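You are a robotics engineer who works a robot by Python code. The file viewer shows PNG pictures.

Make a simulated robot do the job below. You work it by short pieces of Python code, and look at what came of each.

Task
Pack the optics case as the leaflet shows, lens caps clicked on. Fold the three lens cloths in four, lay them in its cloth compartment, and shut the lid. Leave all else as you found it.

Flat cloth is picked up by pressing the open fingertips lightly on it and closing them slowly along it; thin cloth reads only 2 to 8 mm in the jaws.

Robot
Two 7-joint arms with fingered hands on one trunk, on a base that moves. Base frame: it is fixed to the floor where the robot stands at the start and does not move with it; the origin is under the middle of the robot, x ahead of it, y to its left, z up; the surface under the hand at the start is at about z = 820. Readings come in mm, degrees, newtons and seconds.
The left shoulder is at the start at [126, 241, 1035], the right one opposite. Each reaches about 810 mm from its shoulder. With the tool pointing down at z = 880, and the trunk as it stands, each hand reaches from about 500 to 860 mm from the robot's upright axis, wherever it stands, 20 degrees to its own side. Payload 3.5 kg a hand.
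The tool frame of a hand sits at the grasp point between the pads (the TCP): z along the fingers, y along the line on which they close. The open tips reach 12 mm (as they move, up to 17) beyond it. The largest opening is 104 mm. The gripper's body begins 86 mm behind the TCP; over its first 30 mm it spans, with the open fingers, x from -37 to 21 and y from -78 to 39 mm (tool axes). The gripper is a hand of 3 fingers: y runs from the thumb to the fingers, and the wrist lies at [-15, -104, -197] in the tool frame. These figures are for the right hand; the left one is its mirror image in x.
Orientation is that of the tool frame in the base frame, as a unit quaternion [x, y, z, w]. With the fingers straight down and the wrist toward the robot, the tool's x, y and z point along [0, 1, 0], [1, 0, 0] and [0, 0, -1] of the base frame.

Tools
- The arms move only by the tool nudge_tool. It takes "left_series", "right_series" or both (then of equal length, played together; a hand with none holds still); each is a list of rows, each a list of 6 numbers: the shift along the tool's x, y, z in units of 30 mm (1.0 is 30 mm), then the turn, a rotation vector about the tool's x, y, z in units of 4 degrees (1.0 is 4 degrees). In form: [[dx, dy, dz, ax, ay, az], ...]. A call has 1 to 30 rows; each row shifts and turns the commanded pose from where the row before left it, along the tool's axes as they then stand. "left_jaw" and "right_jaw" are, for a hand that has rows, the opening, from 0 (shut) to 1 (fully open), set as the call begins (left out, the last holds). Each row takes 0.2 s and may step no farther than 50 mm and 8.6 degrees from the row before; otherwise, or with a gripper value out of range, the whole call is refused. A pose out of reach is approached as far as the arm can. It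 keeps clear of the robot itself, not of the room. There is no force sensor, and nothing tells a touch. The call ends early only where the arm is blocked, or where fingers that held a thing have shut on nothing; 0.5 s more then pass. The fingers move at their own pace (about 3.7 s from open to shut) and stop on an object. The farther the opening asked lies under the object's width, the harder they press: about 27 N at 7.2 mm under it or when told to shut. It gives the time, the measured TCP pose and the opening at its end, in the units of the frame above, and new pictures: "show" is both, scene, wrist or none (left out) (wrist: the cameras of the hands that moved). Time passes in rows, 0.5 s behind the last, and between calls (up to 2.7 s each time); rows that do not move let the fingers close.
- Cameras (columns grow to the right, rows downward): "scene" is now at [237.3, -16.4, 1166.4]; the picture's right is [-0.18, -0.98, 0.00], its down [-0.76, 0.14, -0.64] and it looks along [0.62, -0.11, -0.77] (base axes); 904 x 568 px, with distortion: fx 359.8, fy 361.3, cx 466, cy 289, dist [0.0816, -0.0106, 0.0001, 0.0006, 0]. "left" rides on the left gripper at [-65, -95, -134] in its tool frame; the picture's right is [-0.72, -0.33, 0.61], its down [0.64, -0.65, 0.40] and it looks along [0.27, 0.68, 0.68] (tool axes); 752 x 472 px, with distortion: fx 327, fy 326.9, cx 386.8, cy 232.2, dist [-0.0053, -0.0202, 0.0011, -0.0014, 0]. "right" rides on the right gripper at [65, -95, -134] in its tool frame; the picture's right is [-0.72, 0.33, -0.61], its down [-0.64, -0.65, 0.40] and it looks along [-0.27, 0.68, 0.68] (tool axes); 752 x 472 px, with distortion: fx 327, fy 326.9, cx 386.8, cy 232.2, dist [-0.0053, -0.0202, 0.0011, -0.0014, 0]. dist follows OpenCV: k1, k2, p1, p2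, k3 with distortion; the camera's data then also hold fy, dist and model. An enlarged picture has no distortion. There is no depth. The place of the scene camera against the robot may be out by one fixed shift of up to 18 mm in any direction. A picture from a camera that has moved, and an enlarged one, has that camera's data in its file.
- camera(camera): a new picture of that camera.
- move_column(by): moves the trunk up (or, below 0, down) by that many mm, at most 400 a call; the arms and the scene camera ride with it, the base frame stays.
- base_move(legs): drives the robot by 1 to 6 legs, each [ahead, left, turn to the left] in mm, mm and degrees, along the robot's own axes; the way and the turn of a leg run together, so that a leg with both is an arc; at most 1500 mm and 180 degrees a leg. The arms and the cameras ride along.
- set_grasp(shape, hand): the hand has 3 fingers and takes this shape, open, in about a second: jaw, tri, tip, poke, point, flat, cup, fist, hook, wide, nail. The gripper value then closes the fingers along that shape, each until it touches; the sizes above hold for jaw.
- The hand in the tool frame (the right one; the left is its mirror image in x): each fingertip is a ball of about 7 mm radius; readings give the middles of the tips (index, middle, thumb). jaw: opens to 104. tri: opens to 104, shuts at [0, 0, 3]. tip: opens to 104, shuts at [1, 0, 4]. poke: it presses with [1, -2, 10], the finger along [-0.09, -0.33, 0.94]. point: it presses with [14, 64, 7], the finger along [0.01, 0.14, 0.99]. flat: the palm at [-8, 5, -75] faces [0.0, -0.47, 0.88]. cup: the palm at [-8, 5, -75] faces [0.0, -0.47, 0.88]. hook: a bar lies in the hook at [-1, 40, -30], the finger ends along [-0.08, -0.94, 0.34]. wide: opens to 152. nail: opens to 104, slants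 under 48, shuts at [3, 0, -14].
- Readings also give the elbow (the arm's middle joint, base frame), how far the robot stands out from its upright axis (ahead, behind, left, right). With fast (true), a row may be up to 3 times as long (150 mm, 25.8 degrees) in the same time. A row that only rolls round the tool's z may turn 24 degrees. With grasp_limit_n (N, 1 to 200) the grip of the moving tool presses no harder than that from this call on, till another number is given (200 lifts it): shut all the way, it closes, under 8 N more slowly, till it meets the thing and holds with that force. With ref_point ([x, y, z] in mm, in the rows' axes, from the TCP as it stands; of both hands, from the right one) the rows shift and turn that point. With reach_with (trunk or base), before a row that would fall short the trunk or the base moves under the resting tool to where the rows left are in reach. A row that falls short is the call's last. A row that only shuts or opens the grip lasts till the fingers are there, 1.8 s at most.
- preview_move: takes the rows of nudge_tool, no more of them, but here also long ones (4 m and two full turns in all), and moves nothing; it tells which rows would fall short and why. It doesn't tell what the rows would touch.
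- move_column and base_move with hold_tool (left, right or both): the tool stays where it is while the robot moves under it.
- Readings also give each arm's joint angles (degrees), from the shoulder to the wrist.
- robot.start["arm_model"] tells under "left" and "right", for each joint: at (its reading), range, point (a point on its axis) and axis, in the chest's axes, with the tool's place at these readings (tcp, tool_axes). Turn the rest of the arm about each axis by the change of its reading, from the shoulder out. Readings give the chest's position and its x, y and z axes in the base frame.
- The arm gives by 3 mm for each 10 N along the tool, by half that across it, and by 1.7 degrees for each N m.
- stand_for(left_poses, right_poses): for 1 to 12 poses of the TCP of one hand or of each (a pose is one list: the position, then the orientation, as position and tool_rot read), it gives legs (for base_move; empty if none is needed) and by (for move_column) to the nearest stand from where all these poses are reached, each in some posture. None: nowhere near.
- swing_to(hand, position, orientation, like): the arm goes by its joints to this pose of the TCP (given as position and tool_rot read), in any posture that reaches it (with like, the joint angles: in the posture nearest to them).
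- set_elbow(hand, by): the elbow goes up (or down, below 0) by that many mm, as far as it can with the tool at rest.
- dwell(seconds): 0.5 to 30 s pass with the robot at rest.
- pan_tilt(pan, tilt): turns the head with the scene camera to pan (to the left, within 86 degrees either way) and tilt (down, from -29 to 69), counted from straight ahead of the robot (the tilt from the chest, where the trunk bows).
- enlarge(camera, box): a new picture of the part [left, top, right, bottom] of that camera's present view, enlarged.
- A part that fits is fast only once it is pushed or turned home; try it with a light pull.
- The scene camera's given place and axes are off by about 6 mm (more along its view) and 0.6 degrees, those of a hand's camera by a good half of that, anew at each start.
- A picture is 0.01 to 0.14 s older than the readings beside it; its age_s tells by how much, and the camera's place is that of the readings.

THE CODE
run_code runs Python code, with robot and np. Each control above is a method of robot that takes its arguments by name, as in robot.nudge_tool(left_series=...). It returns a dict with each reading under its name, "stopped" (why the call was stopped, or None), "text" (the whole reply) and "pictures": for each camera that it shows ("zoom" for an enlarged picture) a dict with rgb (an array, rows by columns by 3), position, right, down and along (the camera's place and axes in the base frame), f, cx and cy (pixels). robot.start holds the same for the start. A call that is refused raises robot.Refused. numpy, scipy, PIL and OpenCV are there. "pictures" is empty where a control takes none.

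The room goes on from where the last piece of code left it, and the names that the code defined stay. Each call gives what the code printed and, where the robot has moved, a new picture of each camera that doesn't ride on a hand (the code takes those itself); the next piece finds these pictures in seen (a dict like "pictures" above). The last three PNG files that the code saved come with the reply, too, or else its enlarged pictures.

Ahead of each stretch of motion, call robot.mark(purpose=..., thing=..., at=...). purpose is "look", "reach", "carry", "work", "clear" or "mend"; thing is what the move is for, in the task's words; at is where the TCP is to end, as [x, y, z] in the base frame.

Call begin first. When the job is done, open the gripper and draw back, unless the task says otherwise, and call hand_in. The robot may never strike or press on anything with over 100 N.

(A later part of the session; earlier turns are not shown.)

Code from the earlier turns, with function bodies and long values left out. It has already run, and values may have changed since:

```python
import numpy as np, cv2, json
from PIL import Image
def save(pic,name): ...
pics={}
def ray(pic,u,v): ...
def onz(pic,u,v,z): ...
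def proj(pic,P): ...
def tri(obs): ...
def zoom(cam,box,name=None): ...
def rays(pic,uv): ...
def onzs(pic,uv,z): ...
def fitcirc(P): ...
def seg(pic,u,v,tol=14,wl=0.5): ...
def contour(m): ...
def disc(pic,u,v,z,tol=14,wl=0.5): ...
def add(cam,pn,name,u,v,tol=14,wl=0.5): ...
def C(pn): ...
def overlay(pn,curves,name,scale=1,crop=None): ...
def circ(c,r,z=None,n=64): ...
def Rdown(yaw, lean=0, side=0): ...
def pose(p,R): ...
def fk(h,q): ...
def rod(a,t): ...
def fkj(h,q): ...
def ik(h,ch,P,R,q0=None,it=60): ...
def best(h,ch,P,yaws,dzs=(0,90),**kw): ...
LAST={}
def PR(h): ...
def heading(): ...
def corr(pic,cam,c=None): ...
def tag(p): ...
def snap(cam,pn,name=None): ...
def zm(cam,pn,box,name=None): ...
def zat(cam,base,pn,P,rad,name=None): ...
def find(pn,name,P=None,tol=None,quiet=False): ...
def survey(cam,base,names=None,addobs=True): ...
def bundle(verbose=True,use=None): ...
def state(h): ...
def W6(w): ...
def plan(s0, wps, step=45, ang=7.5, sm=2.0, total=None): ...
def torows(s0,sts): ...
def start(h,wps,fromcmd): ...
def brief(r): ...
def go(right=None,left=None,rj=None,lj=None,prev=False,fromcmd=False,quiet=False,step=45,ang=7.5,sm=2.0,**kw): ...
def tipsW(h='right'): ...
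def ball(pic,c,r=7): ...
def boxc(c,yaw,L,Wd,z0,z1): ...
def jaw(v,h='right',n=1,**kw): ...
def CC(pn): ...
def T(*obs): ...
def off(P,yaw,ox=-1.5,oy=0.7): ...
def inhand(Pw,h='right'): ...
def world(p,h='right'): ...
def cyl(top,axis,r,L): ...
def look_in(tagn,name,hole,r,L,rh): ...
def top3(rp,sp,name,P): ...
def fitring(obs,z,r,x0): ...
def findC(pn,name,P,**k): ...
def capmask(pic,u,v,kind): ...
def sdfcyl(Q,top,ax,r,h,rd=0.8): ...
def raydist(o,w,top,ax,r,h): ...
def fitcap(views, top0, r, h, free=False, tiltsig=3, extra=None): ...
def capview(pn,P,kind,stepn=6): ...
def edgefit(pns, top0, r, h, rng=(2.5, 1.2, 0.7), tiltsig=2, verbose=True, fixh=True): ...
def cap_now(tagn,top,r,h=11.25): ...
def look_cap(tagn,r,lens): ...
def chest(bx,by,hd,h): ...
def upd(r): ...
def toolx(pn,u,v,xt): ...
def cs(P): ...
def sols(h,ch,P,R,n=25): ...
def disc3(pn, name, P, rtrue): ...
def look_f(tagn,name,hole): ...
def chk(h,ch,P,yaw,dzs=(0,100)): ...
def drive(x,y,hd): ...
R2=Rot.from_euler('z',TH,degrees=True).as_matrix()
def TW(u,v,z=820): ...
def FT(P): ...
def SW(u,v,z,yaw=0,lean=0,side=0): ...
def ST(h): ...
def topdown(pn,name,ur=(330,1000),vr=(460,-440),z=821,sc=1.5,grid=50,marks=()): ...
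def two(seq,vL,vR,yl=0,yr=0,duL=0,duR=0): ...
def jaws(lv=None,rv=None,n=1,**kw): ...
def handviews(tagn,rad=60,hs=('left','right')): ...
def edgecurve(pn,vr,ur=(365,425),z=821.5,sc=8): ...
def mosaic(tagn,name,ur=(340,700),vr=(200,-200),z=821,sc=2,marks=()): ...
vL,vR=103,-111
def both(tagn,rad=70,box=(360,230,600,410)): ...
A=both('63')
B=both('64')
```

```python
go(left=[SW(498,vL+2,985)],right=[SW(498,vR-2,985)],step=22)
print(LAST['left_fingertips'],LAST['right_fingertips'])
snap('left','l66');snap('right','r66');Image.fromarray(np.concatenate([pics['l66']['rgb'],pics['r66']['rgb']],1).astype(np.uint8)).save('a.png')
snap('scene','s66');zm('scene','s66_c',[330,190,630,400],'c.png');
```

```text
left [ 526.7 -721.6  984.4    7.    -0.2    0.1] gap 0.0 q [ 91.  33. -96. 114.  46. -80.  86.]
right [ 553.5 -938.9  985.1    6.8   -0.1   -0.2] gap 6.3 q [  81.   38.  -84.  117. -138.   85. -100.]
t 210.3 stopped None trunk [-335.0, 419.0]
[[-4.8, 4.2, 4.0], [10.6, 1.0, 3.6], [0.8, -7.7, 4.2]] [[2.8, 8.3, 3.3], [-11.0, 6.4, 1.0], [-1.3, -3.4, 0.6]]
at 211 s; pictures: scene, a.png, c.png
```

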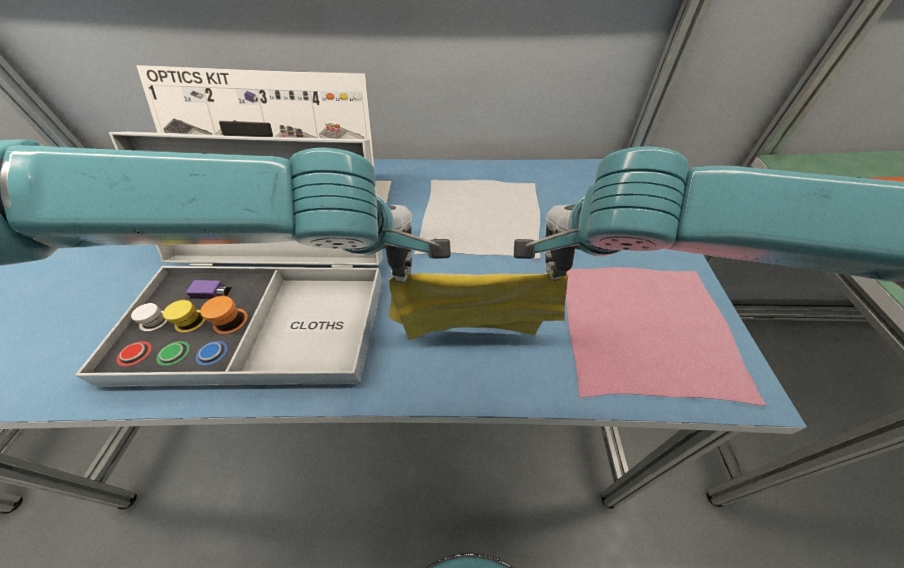

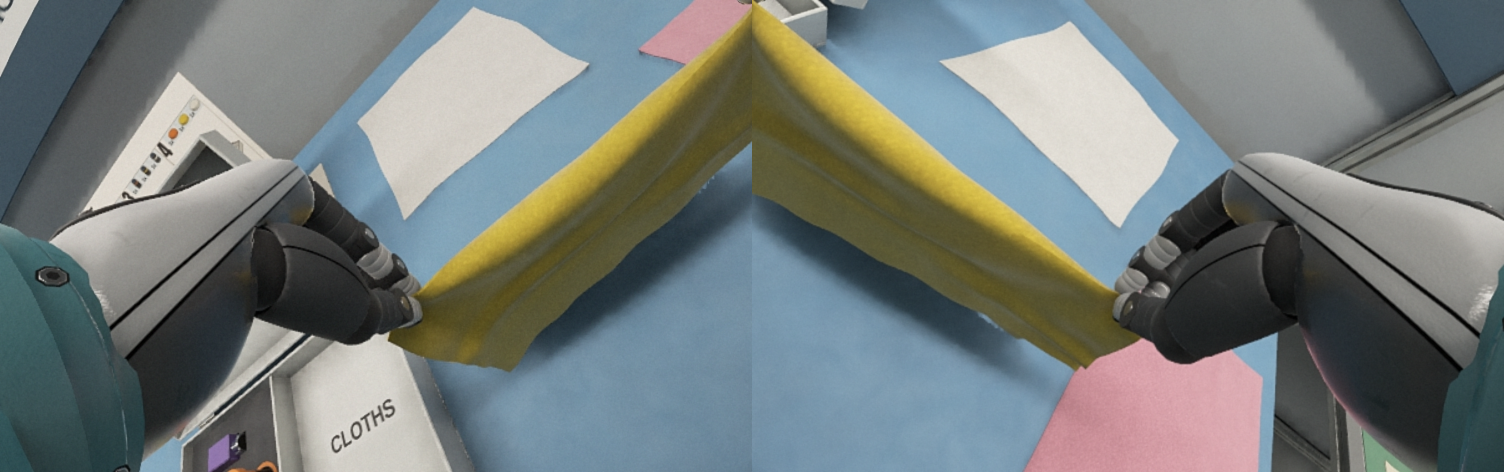

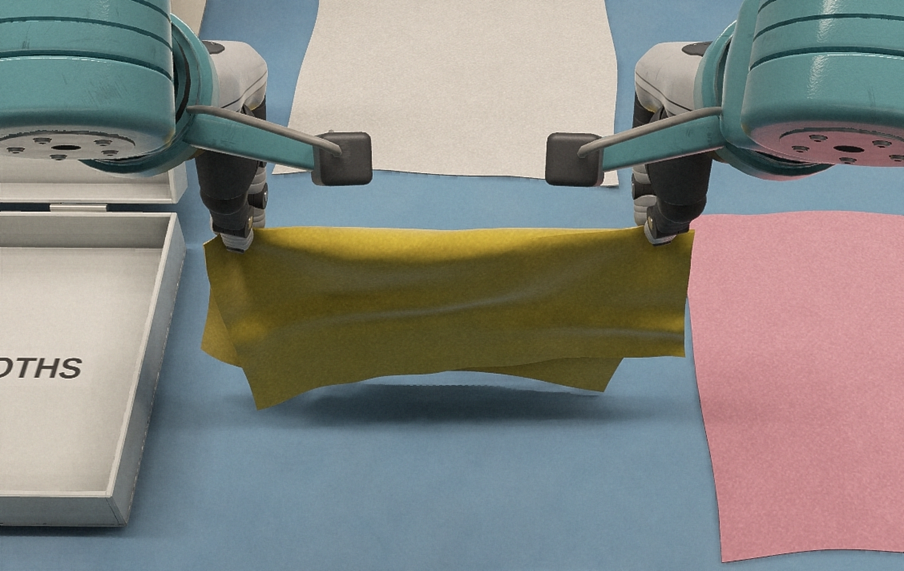

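```python
def onu(pn,u,v,U):
    o,w=ray(C(pn),u,v);o=FT(o);w=w@R2;return o+w*(U-o[0])/w[0]
for n,uv in dict(nearL=(258,410),farL=(201,349),nearR=(685,356),farR=(603,391),topL=(203,244),topR=(695,230),mid=(440,372)).items(): print(n,onu('s66_c',*uv,498))
for n,ob in dict(nearL=[('s66_c',258,410),('l66',511,371)],nearR=[('s66_c',685,356),('r66',325,368)]).items():
    P,e=T(*ob);print(n,FT(P),e)
```

```text
nearL [498.  120.7 790.8]
farL [498.  147.3 862.2]
nearR [ 498.  -155.   858.9]
farR [ 498.  -109.6  818.1]
topL [498.  129.  961.9]
topR [ 498.  -136.5  975.9]
mid [498.   -2.4 838.8]
nearL [478.6 114.8 822.6] [0.4, 0.4]
nearR [ 505.  -158.5  849.3] [0.5, 0.5]
at 211 s; pictures: none, as the robot has not moved
```

```python
robot.mark(purpose='work',thing='yellow lens cloth',at=[float(a) for a in TW(430,-113,842)])
vL,vR=105,-113
sq=[[530,1000],[590,990],([575,965],18),([450,852],18),([428,843],12)]
r=go(**two(sq,vL,vR),prev=True);assert 'every row' in r['text']
go(**two(sq,vL,vR),step=25)
snap('left','l67');snap('right','r67');Image.fromarray(np.concatenate([pics['l67']['rgb'],pics['r67']['rgb']],1).astype(np.uint8)).save('a.png')
snap('scene','s67');zm('scene','s67_c',[340,230,620,410],'c.png');
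```

```text
18 rows: every row is in reach
left fingertips at the last pose, as now bent (base frame): [[463.0, -736.0, 839.0], [459.0, -721.0, 839.0], [451.0, -731.0, 839.0]]
right fingertips at the last pose, as now bent (base frame): [[493.0, -942.0, 839.0], [492.0, -957.0, 841.0], [481.0, -948.0, 842.0]]
!! stopped in row 19 (right hand) : the held thing left the tool; the commanded pose is now the measured one
clock: 215.9
left_position: [458.3, -731.5, 843.3]
left_tool_rot: [0.663, 0.749, 0.001, 0.004]
left_finger_gap: 0.0
left_shape: jaw
left_fingertips: [[-4.8, 4.2, 4.0], [10.6, 1.0, 3.6], [0.8, -7.7, 4.2]]
left_joint angles: [73.0, 32.2, -106.1, 116.3, 20.7, -78.0, 99.8]
left_elbow: [296.0, -468.0, 1127.0]
right_position: [485.1, -946.3, 842.8]
right_tool_rot: [0.664, 0.748, 0.004, 0.0]
right_finger_gap: 0.0
right_shape: jaw
right_fingertips: [[7.1, 1.3, 4.1], [-11.5, 3.8, 3.8], [-0.4, -8.8, 1.5]]
right_joint angles: [63.4, 38.2, -95.5, 118.7, -162.9, 79.8, -87.7]
right_elbow: [370.0, -1248.0, 1100.0]
left joints allow a turn about the tool's z of: [70.0, -100.0]
right joints allow a turn about the tool's z of: [320.0, -70.0]
trunk travel left (down, up): [-335.0, 419.0]
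robot x, y, heading: [45.5, -886.5, 7.8]
stands out: [470.0, 240.0, 440.0, 470.0]
chest position: [84.2, -878.4, 1240.9]
chest axes: [[0.9857, 0.135, -0.1011], [-0.1357, 0.9907, 0.0], [0.1002, 0.0137, 0.9949]]
head pan, tilt: [0.1, 49.9]
stopped in row 19 (right hand): the held thing left the tool; the commanded pose is now the measured one
left [ 458.3 -731.5  843.3    7.     0.4   -0.3] gap 0.0 q [  73.   32. -106.  116.   21.  -78.  100.]
right [ 485.1 -946.3  842.8    6.8    0.3    0.3] gap 0.0 q [  63.   38.  -96.  119. -163.   80.  -88.]
t 215.9 stopped stopped in row 19 (right hand): the held thing left the tool; the commanded pose is now the measured one trunk [-335.0, 419.0]
at 216 s; pictures: scene, a.png, c.png
```

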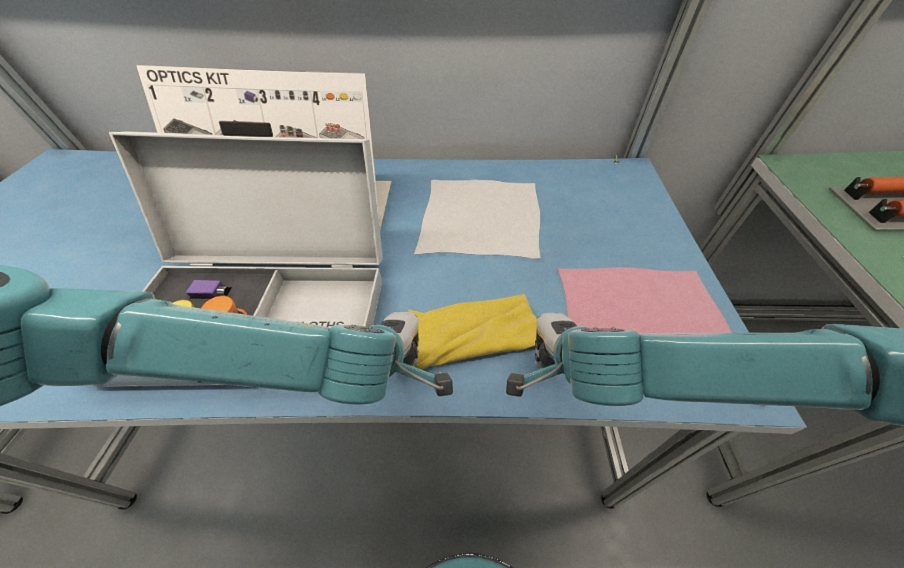

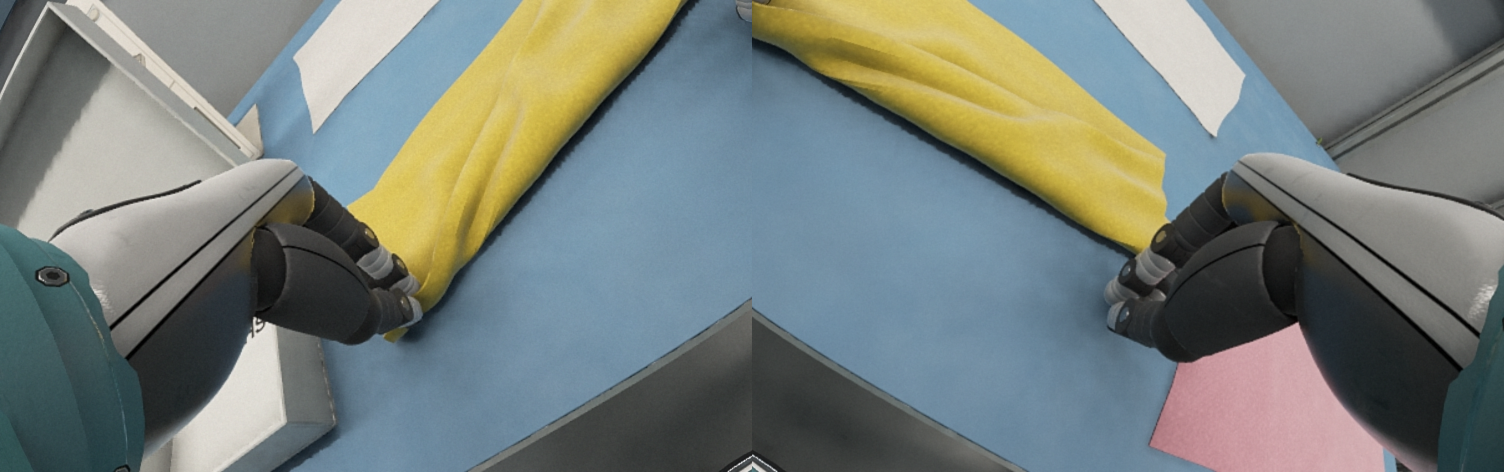

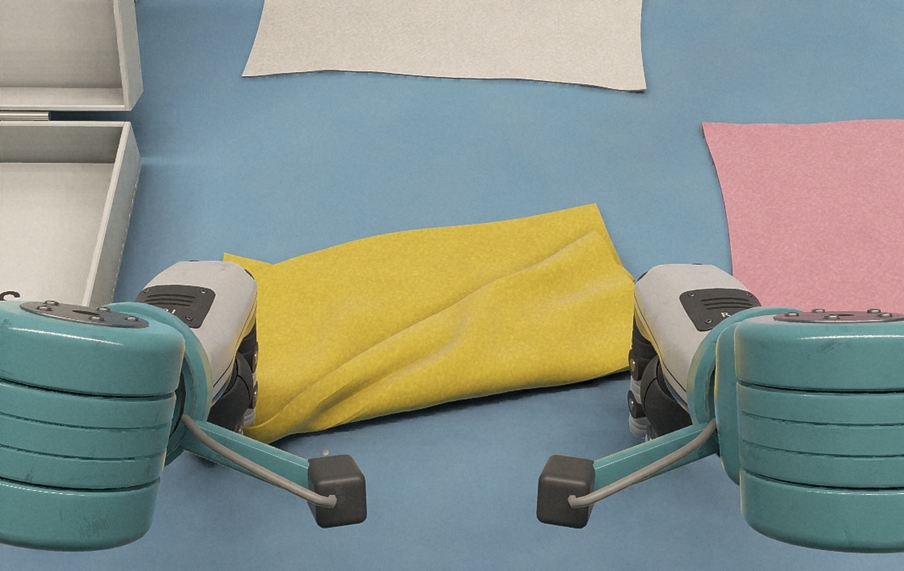

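```python
robot.mark(purpose='mend',thing='yellow lens cloth',at=[float(a) for a in TW(520,-150,900)])
jaws(lv=0.3)
go(left=[SW(430,108,875),SW(470,150,915)],right=[SW(435,-116,875),SW(480,-165,915)],lj=0.45,rj=0.45,step=25)
snap('left','l68');snap('right','r68')
snap('scene','s68');zm('scene','s68_c',[380,270,580,400],'c.png');
mosaic('68','a.png',ur=(380,620),z=823)
topdown('s68_c','b.png',ur=(390,620),vr=(170,-170),sc=4,grid=20,z=823);
```

```text
left gap 31.9 tips [[-5.8, 22.2, 3.9], [10.8, 22.8, 4.0], [-0.2, -24.0, 2.6]] [428.8 104.  843.4  -0.    0.4  -0.3]
t 217.1 None
left [ 493.5 -681.   915.     7.     0.1   -0.4] gap 45.2 q [  83.   42. -101.  119.   34.  -74.   89.]
right [ 541.9 -992.6  915.2    6.9   -0.1   -0.2] gap 46.2 q [  73.   48.  -89.  120. -148.   76.  -99.]
t 219.0 stopped None trunk [-335.0, 419.0]
at 219 s; pictures: scene, c.png, a.png, b.png
```

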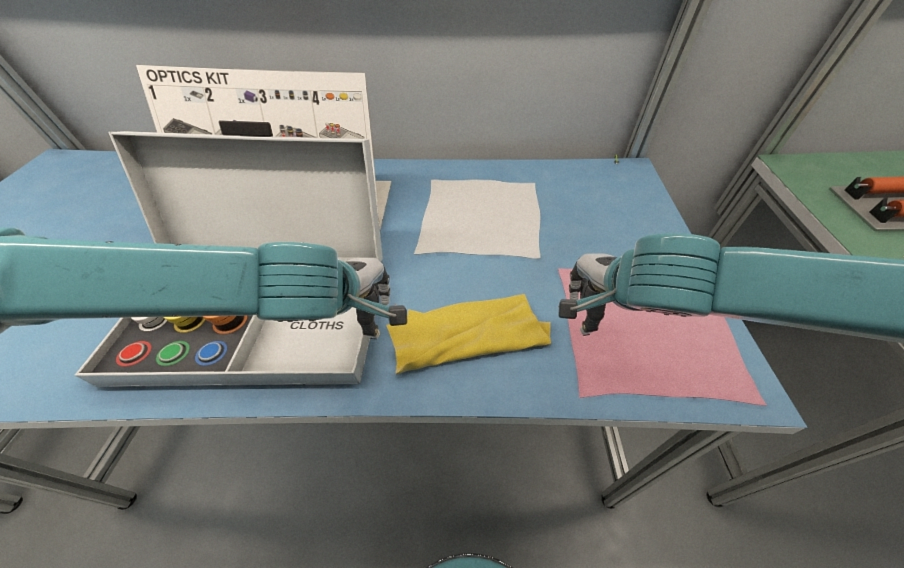

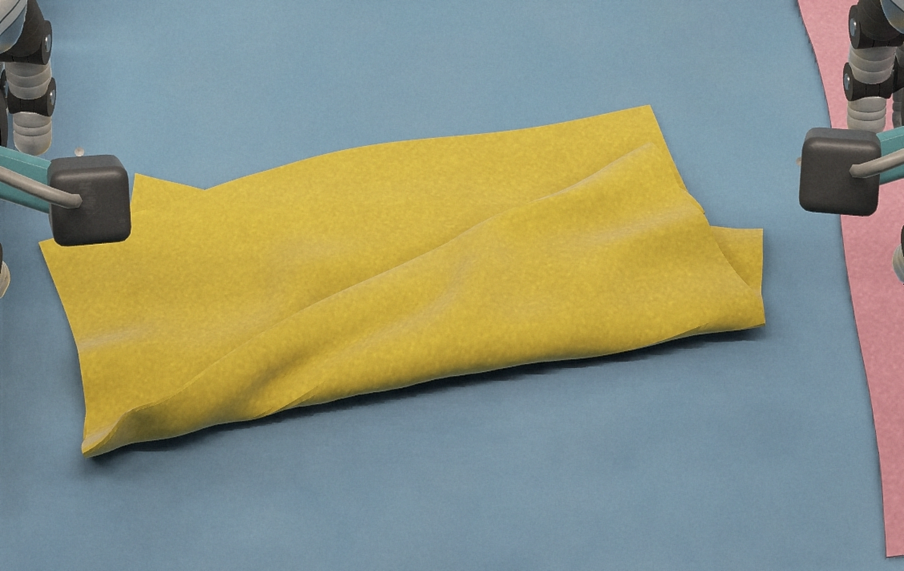

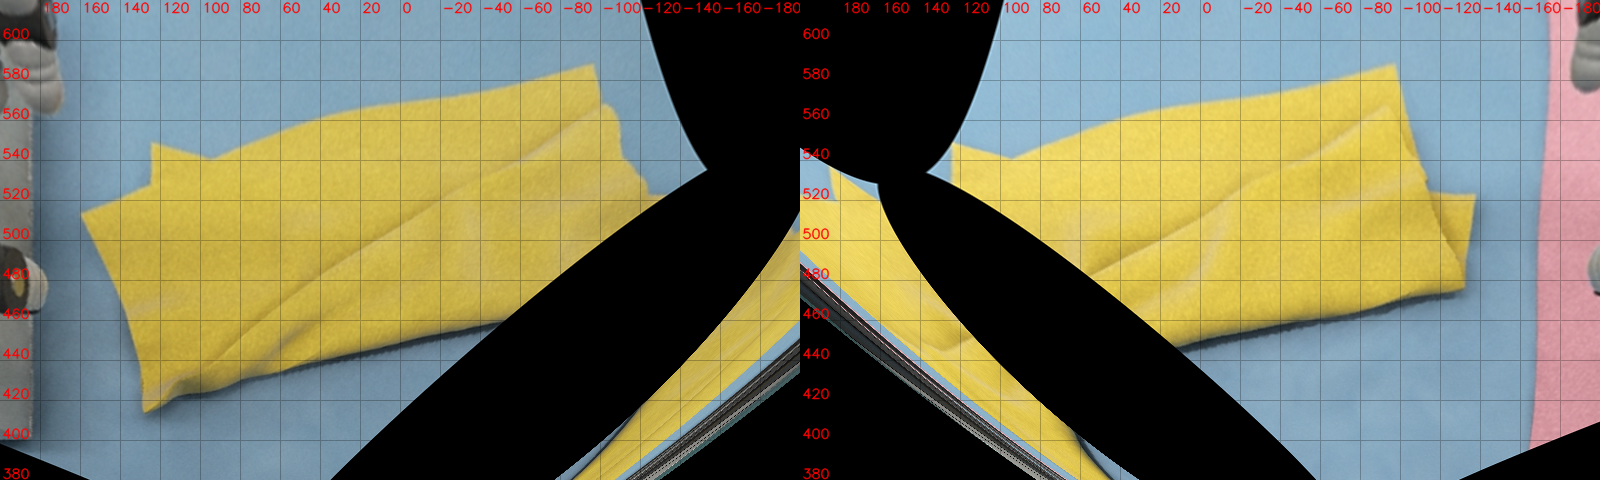

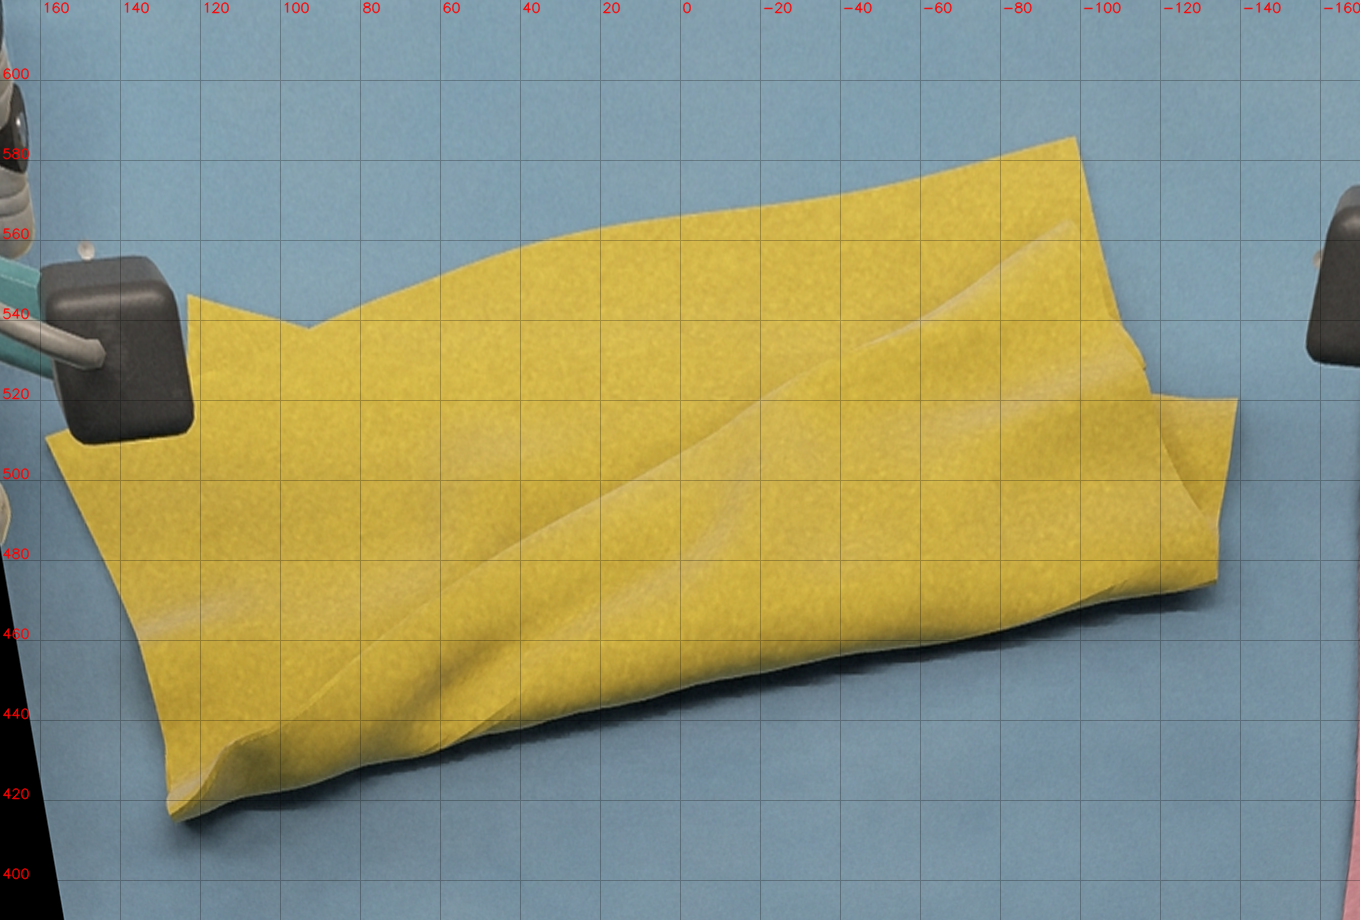

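```python
def pinchpose(fu,fv,yaw,gap,z,lean=0):
    # TCP for finger tips starting at (fu,fv)
    d=gap/2+7.3;a=np.radians(yaw);return SW(fu-d*np.cos(a),fv-d*np.sin(a),z,yaw,lean)
pl=lambda z:pinchpose(507,140.5,8,56,z,-1);pr=lambda z:pinchpose(574,-82,12,38,z,-1)
print(FT(pl(830)[:3]),FT(pr(830)[:3]))
robot.mark(purpose='mend',thing='yellow lens cloth',at=[float(a) for a in pr(832)[:3]])
go(left=[pl(865),(pl(846),12)],right=[pr(865),(pr(846),12)],lj=0.54,rj=0.37,step=25)
snap('left','l69');snap('right','r69')
mk=[FT(t) for h in('left','right') for t in tipsW(h)]
mosaic('69','a.png',ur=(400,620),z=823,marks=mk)
print(np.array(mk))
```

```text
[472.  135.6 830. ] [548.3 -87.5 830. ]
left [ 497.3 -694.2  846.1   14.8   -1.1    0.1] gap 55.1 q [  75.   34. -103.  109.   27.  -76.   98.]
right [ 600.6 -906.1  846.2   19.    -1.1    0. ] gap 38.2 q [  71.   29.  -92.   90. -146.   58. -113.]
t 221.2 stopped None trunk [-335.0, 419.0]
[[507.6 135.7 841.6]
 [505.1 151.8 841.1]
 [436.4 131.7 843.2]
 [573.5 -75.  841.5]
 [576.1 -91.9 841.7]
 [522.4 -91.5 843.3]]
at 221 s; pictures: scene, a.png
```

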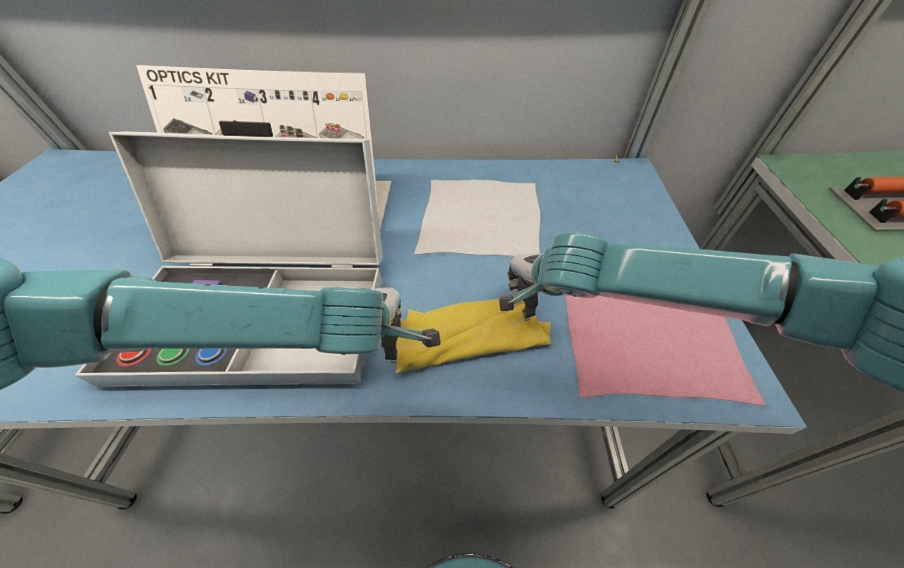

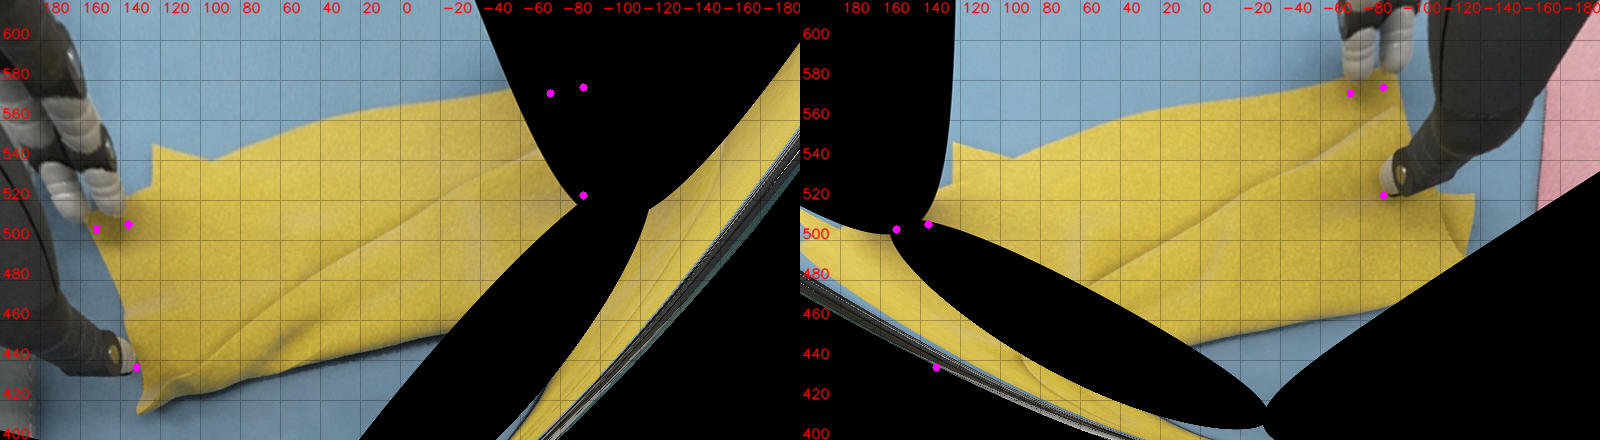

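```python
print(ST('left'),ST('right'))
snap('scene','s70','s70.png')
zm('scene','s70z',[340,230,620,410],'s70z.png')
```

```text
[471.9 136.3 846.1   7.8  -1.1   0.1] [548.6 -86.6 846.2  12.   -1.1   0. ]
at 221 s; pictures: s70.png, s70z.png
```

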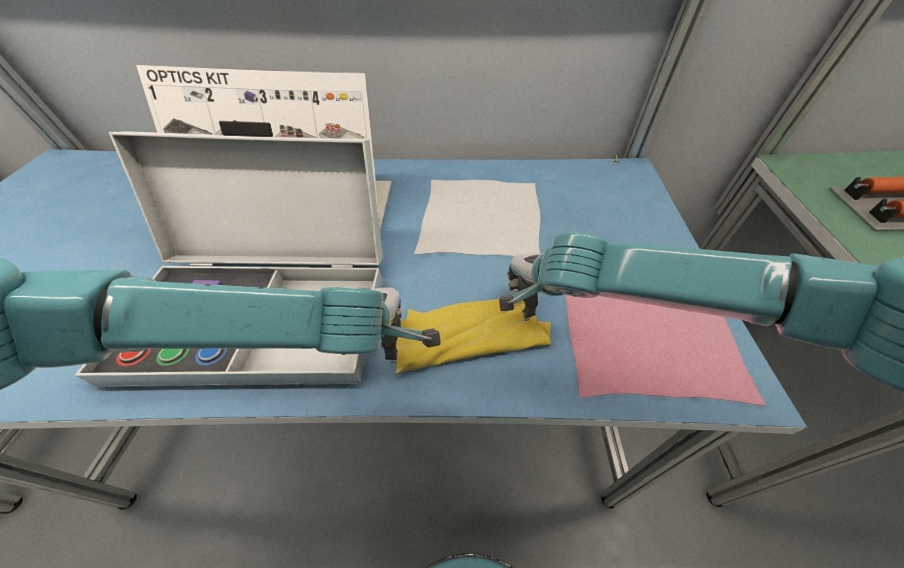

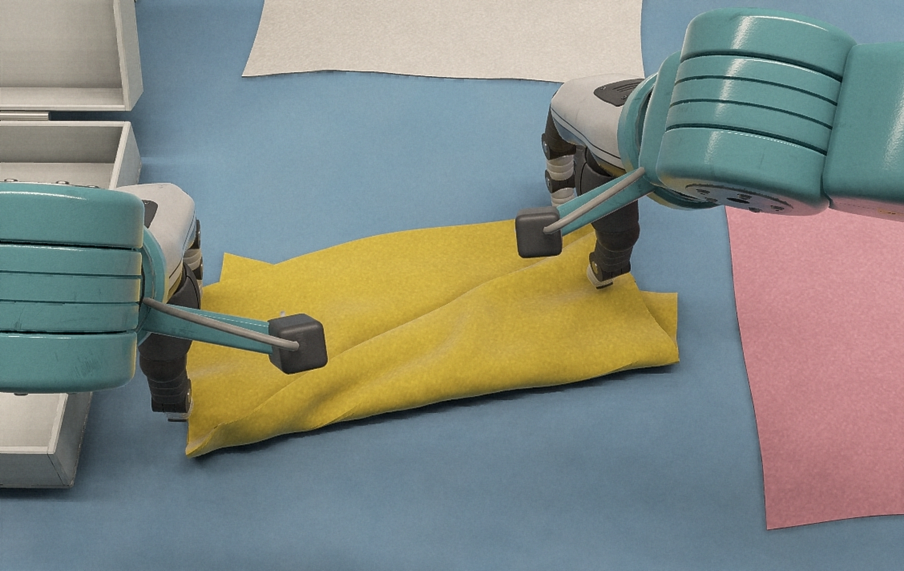

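```python
im=both('70',rad=80);Image.fromarray(im).save('b70.png')
mosaic('70','m70.png',ur=(380,640),vr=(200,-180),marks=[FT(t)[:2] for t in tipsW('left')+tipsW('right')])
Image.fromarray(np.concatenate([np.asarray(pics['l70']['rgb']),np.asarray(pics['r70']['rgb'])],1).astype(np.uint8)).save('f70.png')
print(LAST['left_finger_gap'],LAST['right_finger_gap'])
print([FT(t).round(1) for t in tipsW('left')],[FT(t).round(1) for t in tipsW('right')])
```

```text
55.1 38.2
[array([507.6, 135.7, 841.6]), array([505.1, 151.8, 841.1]), array([436.4, 131.7, 843.2])] [array([573.5, -75. , 841.5]), array([576.1, -91.9, 841.7]), array([522.4, -91.5, 843.3])]
at 221 s; pictures: b70.png, m70.png, f70.png
```

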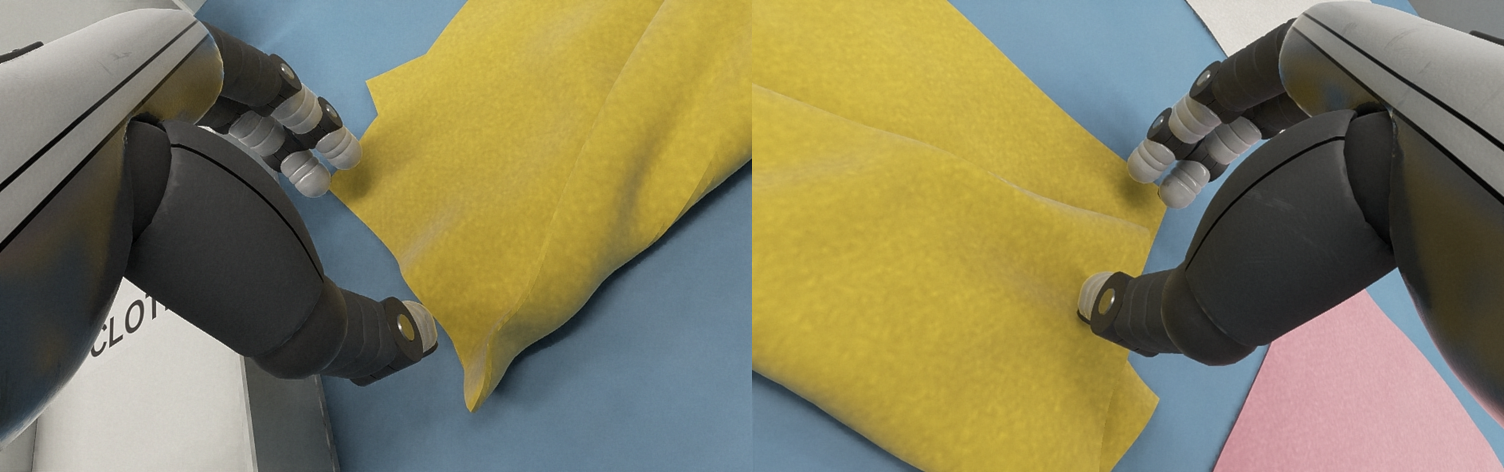

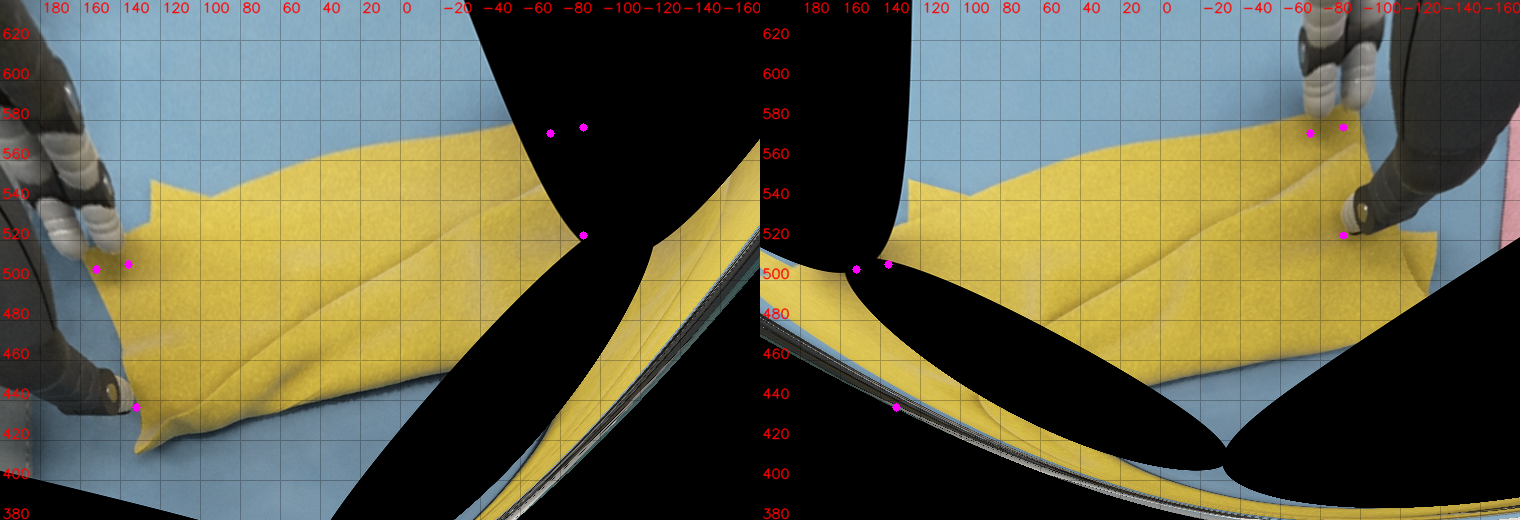

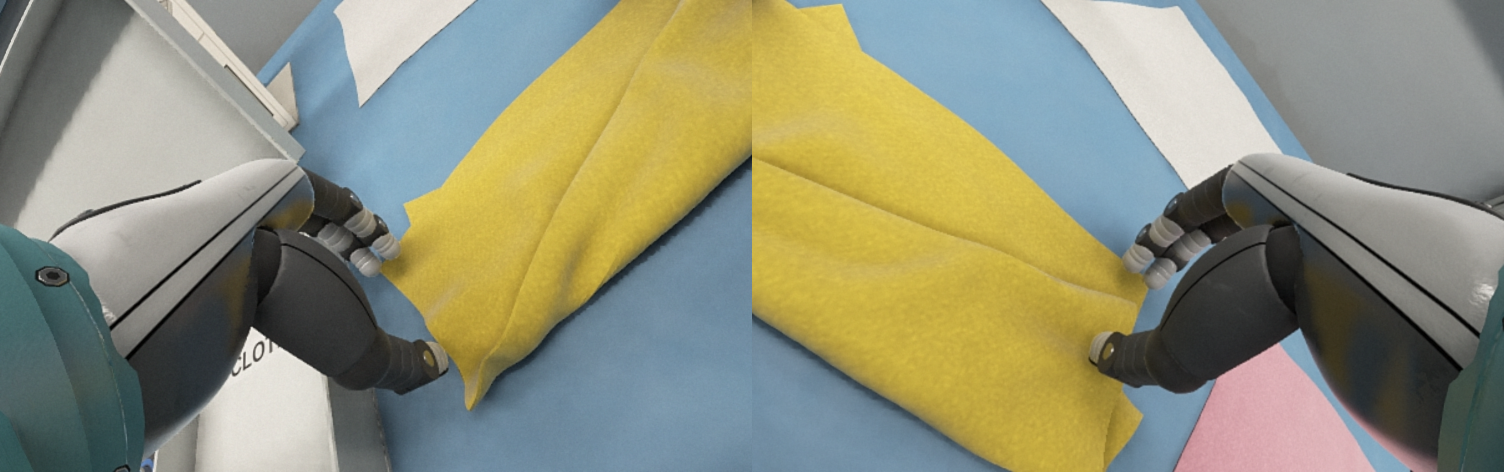

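```python
robot.mark(purpose='reach',thing='yellow lens cloth corners',at=[float(x) for x in pl(831)[:3]])
r=go(left=[pl(838),(pl(830.7),4)],right=[pr(838),(pr(831.2),4)],step=8)
print(ST('left'),ST('right'))
r=jaws(0,0,grasp_limit_n=10)
im=both('71',rad=60);Image.fromarray(im).save('b71.png')
```

```text
left [ 497.9 -694.9  832.6   15.4   -0.6    0.1] gap 55.5 q [  73.   33. -104.  107.   25.  -75.  100.]
right [ 600.3 -907.4  833.9   18.8   -1.    -0. ] gap 38.6 q [  70.   28.  -93.   88. -147.   56. -113.]
t 222.7 stopped None trunk [-335.0, 419.0]
[472.4 135.5 832.6   8.4  -0.6   0.1] [548.2 -87.9 833.9  11.8  -1.   -0. ]
left gap 5.9 tips [[-5.7, 21.4, 3.4], [10.0, -2.6, 3.2], [-2.2, 2.1, -0.7]] [473.3 135.3 832.1   8.4  -0.6  -0. ]
right gap 1.7 tips [[5.7, -2.6, 3.3], [-11.4, -1.8, 2.5], [0.6, -17.1, 2.4]] [547.9 -87.3 833.5  12.4  -0.9   0.1]
t 225.8 None
at 226 s; pictures: scene, b71.png
```

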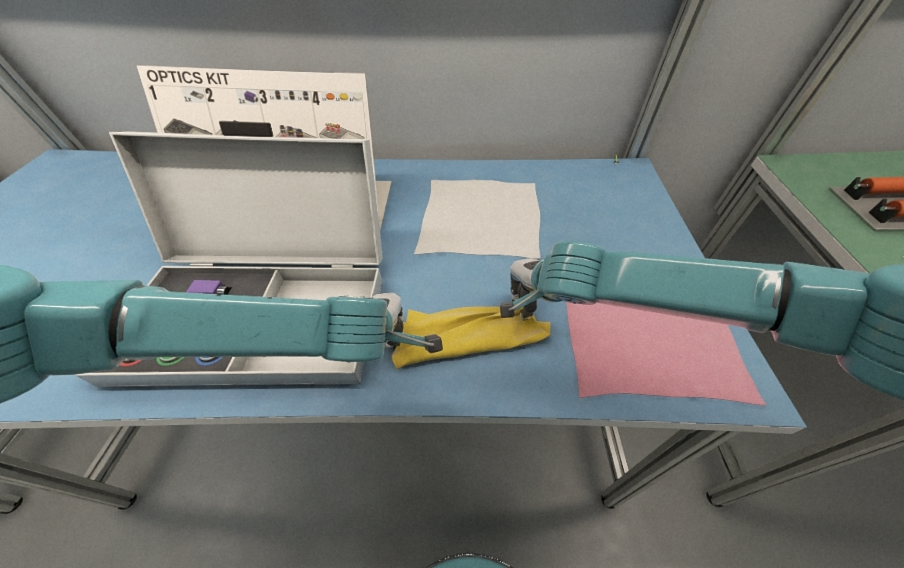

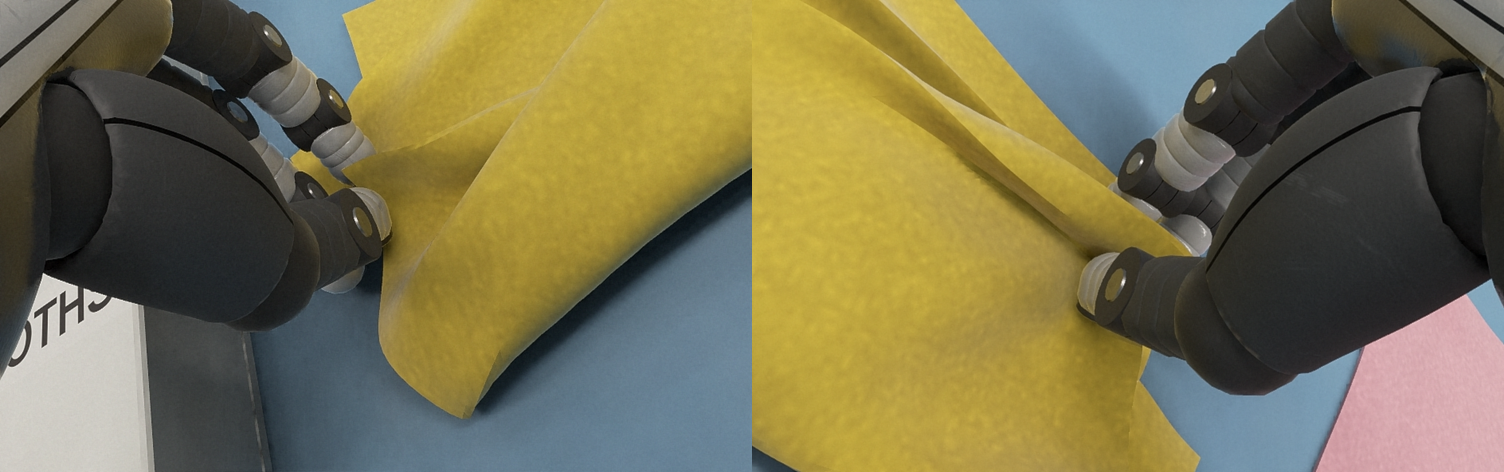

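```python
robot.mark(purpose='work',thing='yellow lens cloth (lift to fold)',at=[float(x) for x in TW(490,130,880)])
r=go(left=[SW(474,135,845,8,-1),SW(482,131,885,6,0)],right=[SW(547,-88,845,12,-1),SW(535,-94,885,9,0)],step=14,fromcmd=True)
im=both('72',rad=100);Image.fromarray(im).save('b72.png')
print(LAST['left_fingertips'],LAST['right_fingertips'])
```

```text
left [ 508.1 -698.6  884.4   13.5    0.4    0.3] gap 1.3 q [  79.   34. -101.  112.   30.  -78.   96.]
right [ 587.5 -915.5  885.    16.3   -0.1    0.3] gap 1.3 q [  73.   33.  -90.  100. -146.   65. -109.]
t 227.8 stopped None trunk [-335.0, 419.0]
[[-6.1, 18.3, 3.3], [10.3, -2.6, 2.8], [-2.2, 3.2, -0.1]] [[5.7, -2.6, 3.3], [-11.4, -1.8, 2.5], [0.6, -17.1, 2.4]]
at 228 s; pictures: scene, b72.png
```

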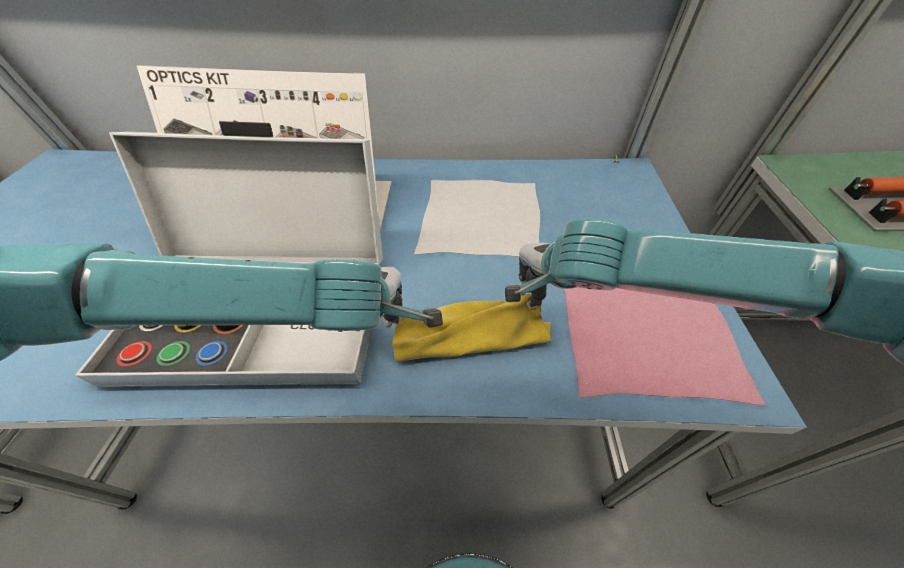

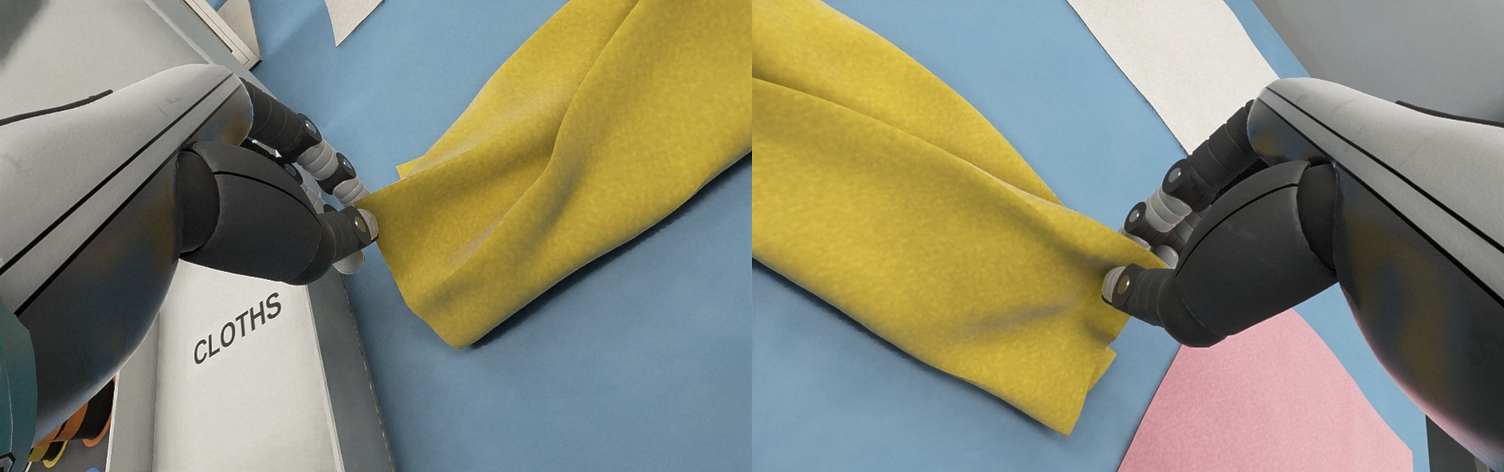

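```python
a=dict(left=[SW(490,122,960,3,0),SW(530,110,1060,0,0),SW(572,104,1112,0,0)],right=[SW(510,-108,960,5,0),SW(535,-122,1060,0,0),SW(572,-129,1112,0,0)])
r=go(**a,prev=True,step=26)
if 'every row' in r['text']:
    robot.mark(purpose='work',thing='yellow lens cloth (lift to fold)',at=[float(x) for x in TW(572,104,1112)])
    r=go(**a,step=26)
    im=both('73',rad=130);Image.fromarray(im).save('b73.png')
    snap('scene','s73');zm('scene','s73z',[300,150,660,400],'s73z.png')
    Image.fromarray(np.concatenate([np.asarray(pics['l73']['rgb']),np.asarray(pics['r73']['rgb'])],1).astype(np.uint8)).save('f73.png')
    print(LAST['left_fingertips'],LAST['right_fingertips'])
```

```text
12 rows: every row is in reach
left fingertips at the last pose, as now bent (base frame): [[620.0, -718.0, 1109.0], [597.0, -704.0, 1109.0], [605.0, -715.0, 1112.0]]
right fingertips at the last pose, as now bent (base frame): [[625.0, -940.0, 1109.0], [627.0, -957.0, 1109.0], [611.0, -947.0, 1110.0]]
left [ 600.7 -713.5 1111.6    7.1   -0.4   -0.2] gap 1.7 q [102.  27. -85.  94.  63. -82.  67.]
right [ 627.8 -945.6 1112.3    7.     0.1   -0.1] gap 1.3 q [  96.   34.  -77.   99. -121.   87. -117.]
t 230.8 stopped None trunk [-335.0, 419.0]
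[[-6.1, 18.3, 3.3], [10.3, -2.6, 2.8], [-2.0, 4.0, 0.3]] [[5.7, -2.6, 3.3], [-11.4, -1.8, 2.5], [0.6, -17.1, 2.4]]
at 232 s; pictures: scene, b73.png, s73z.png, f73.png
```

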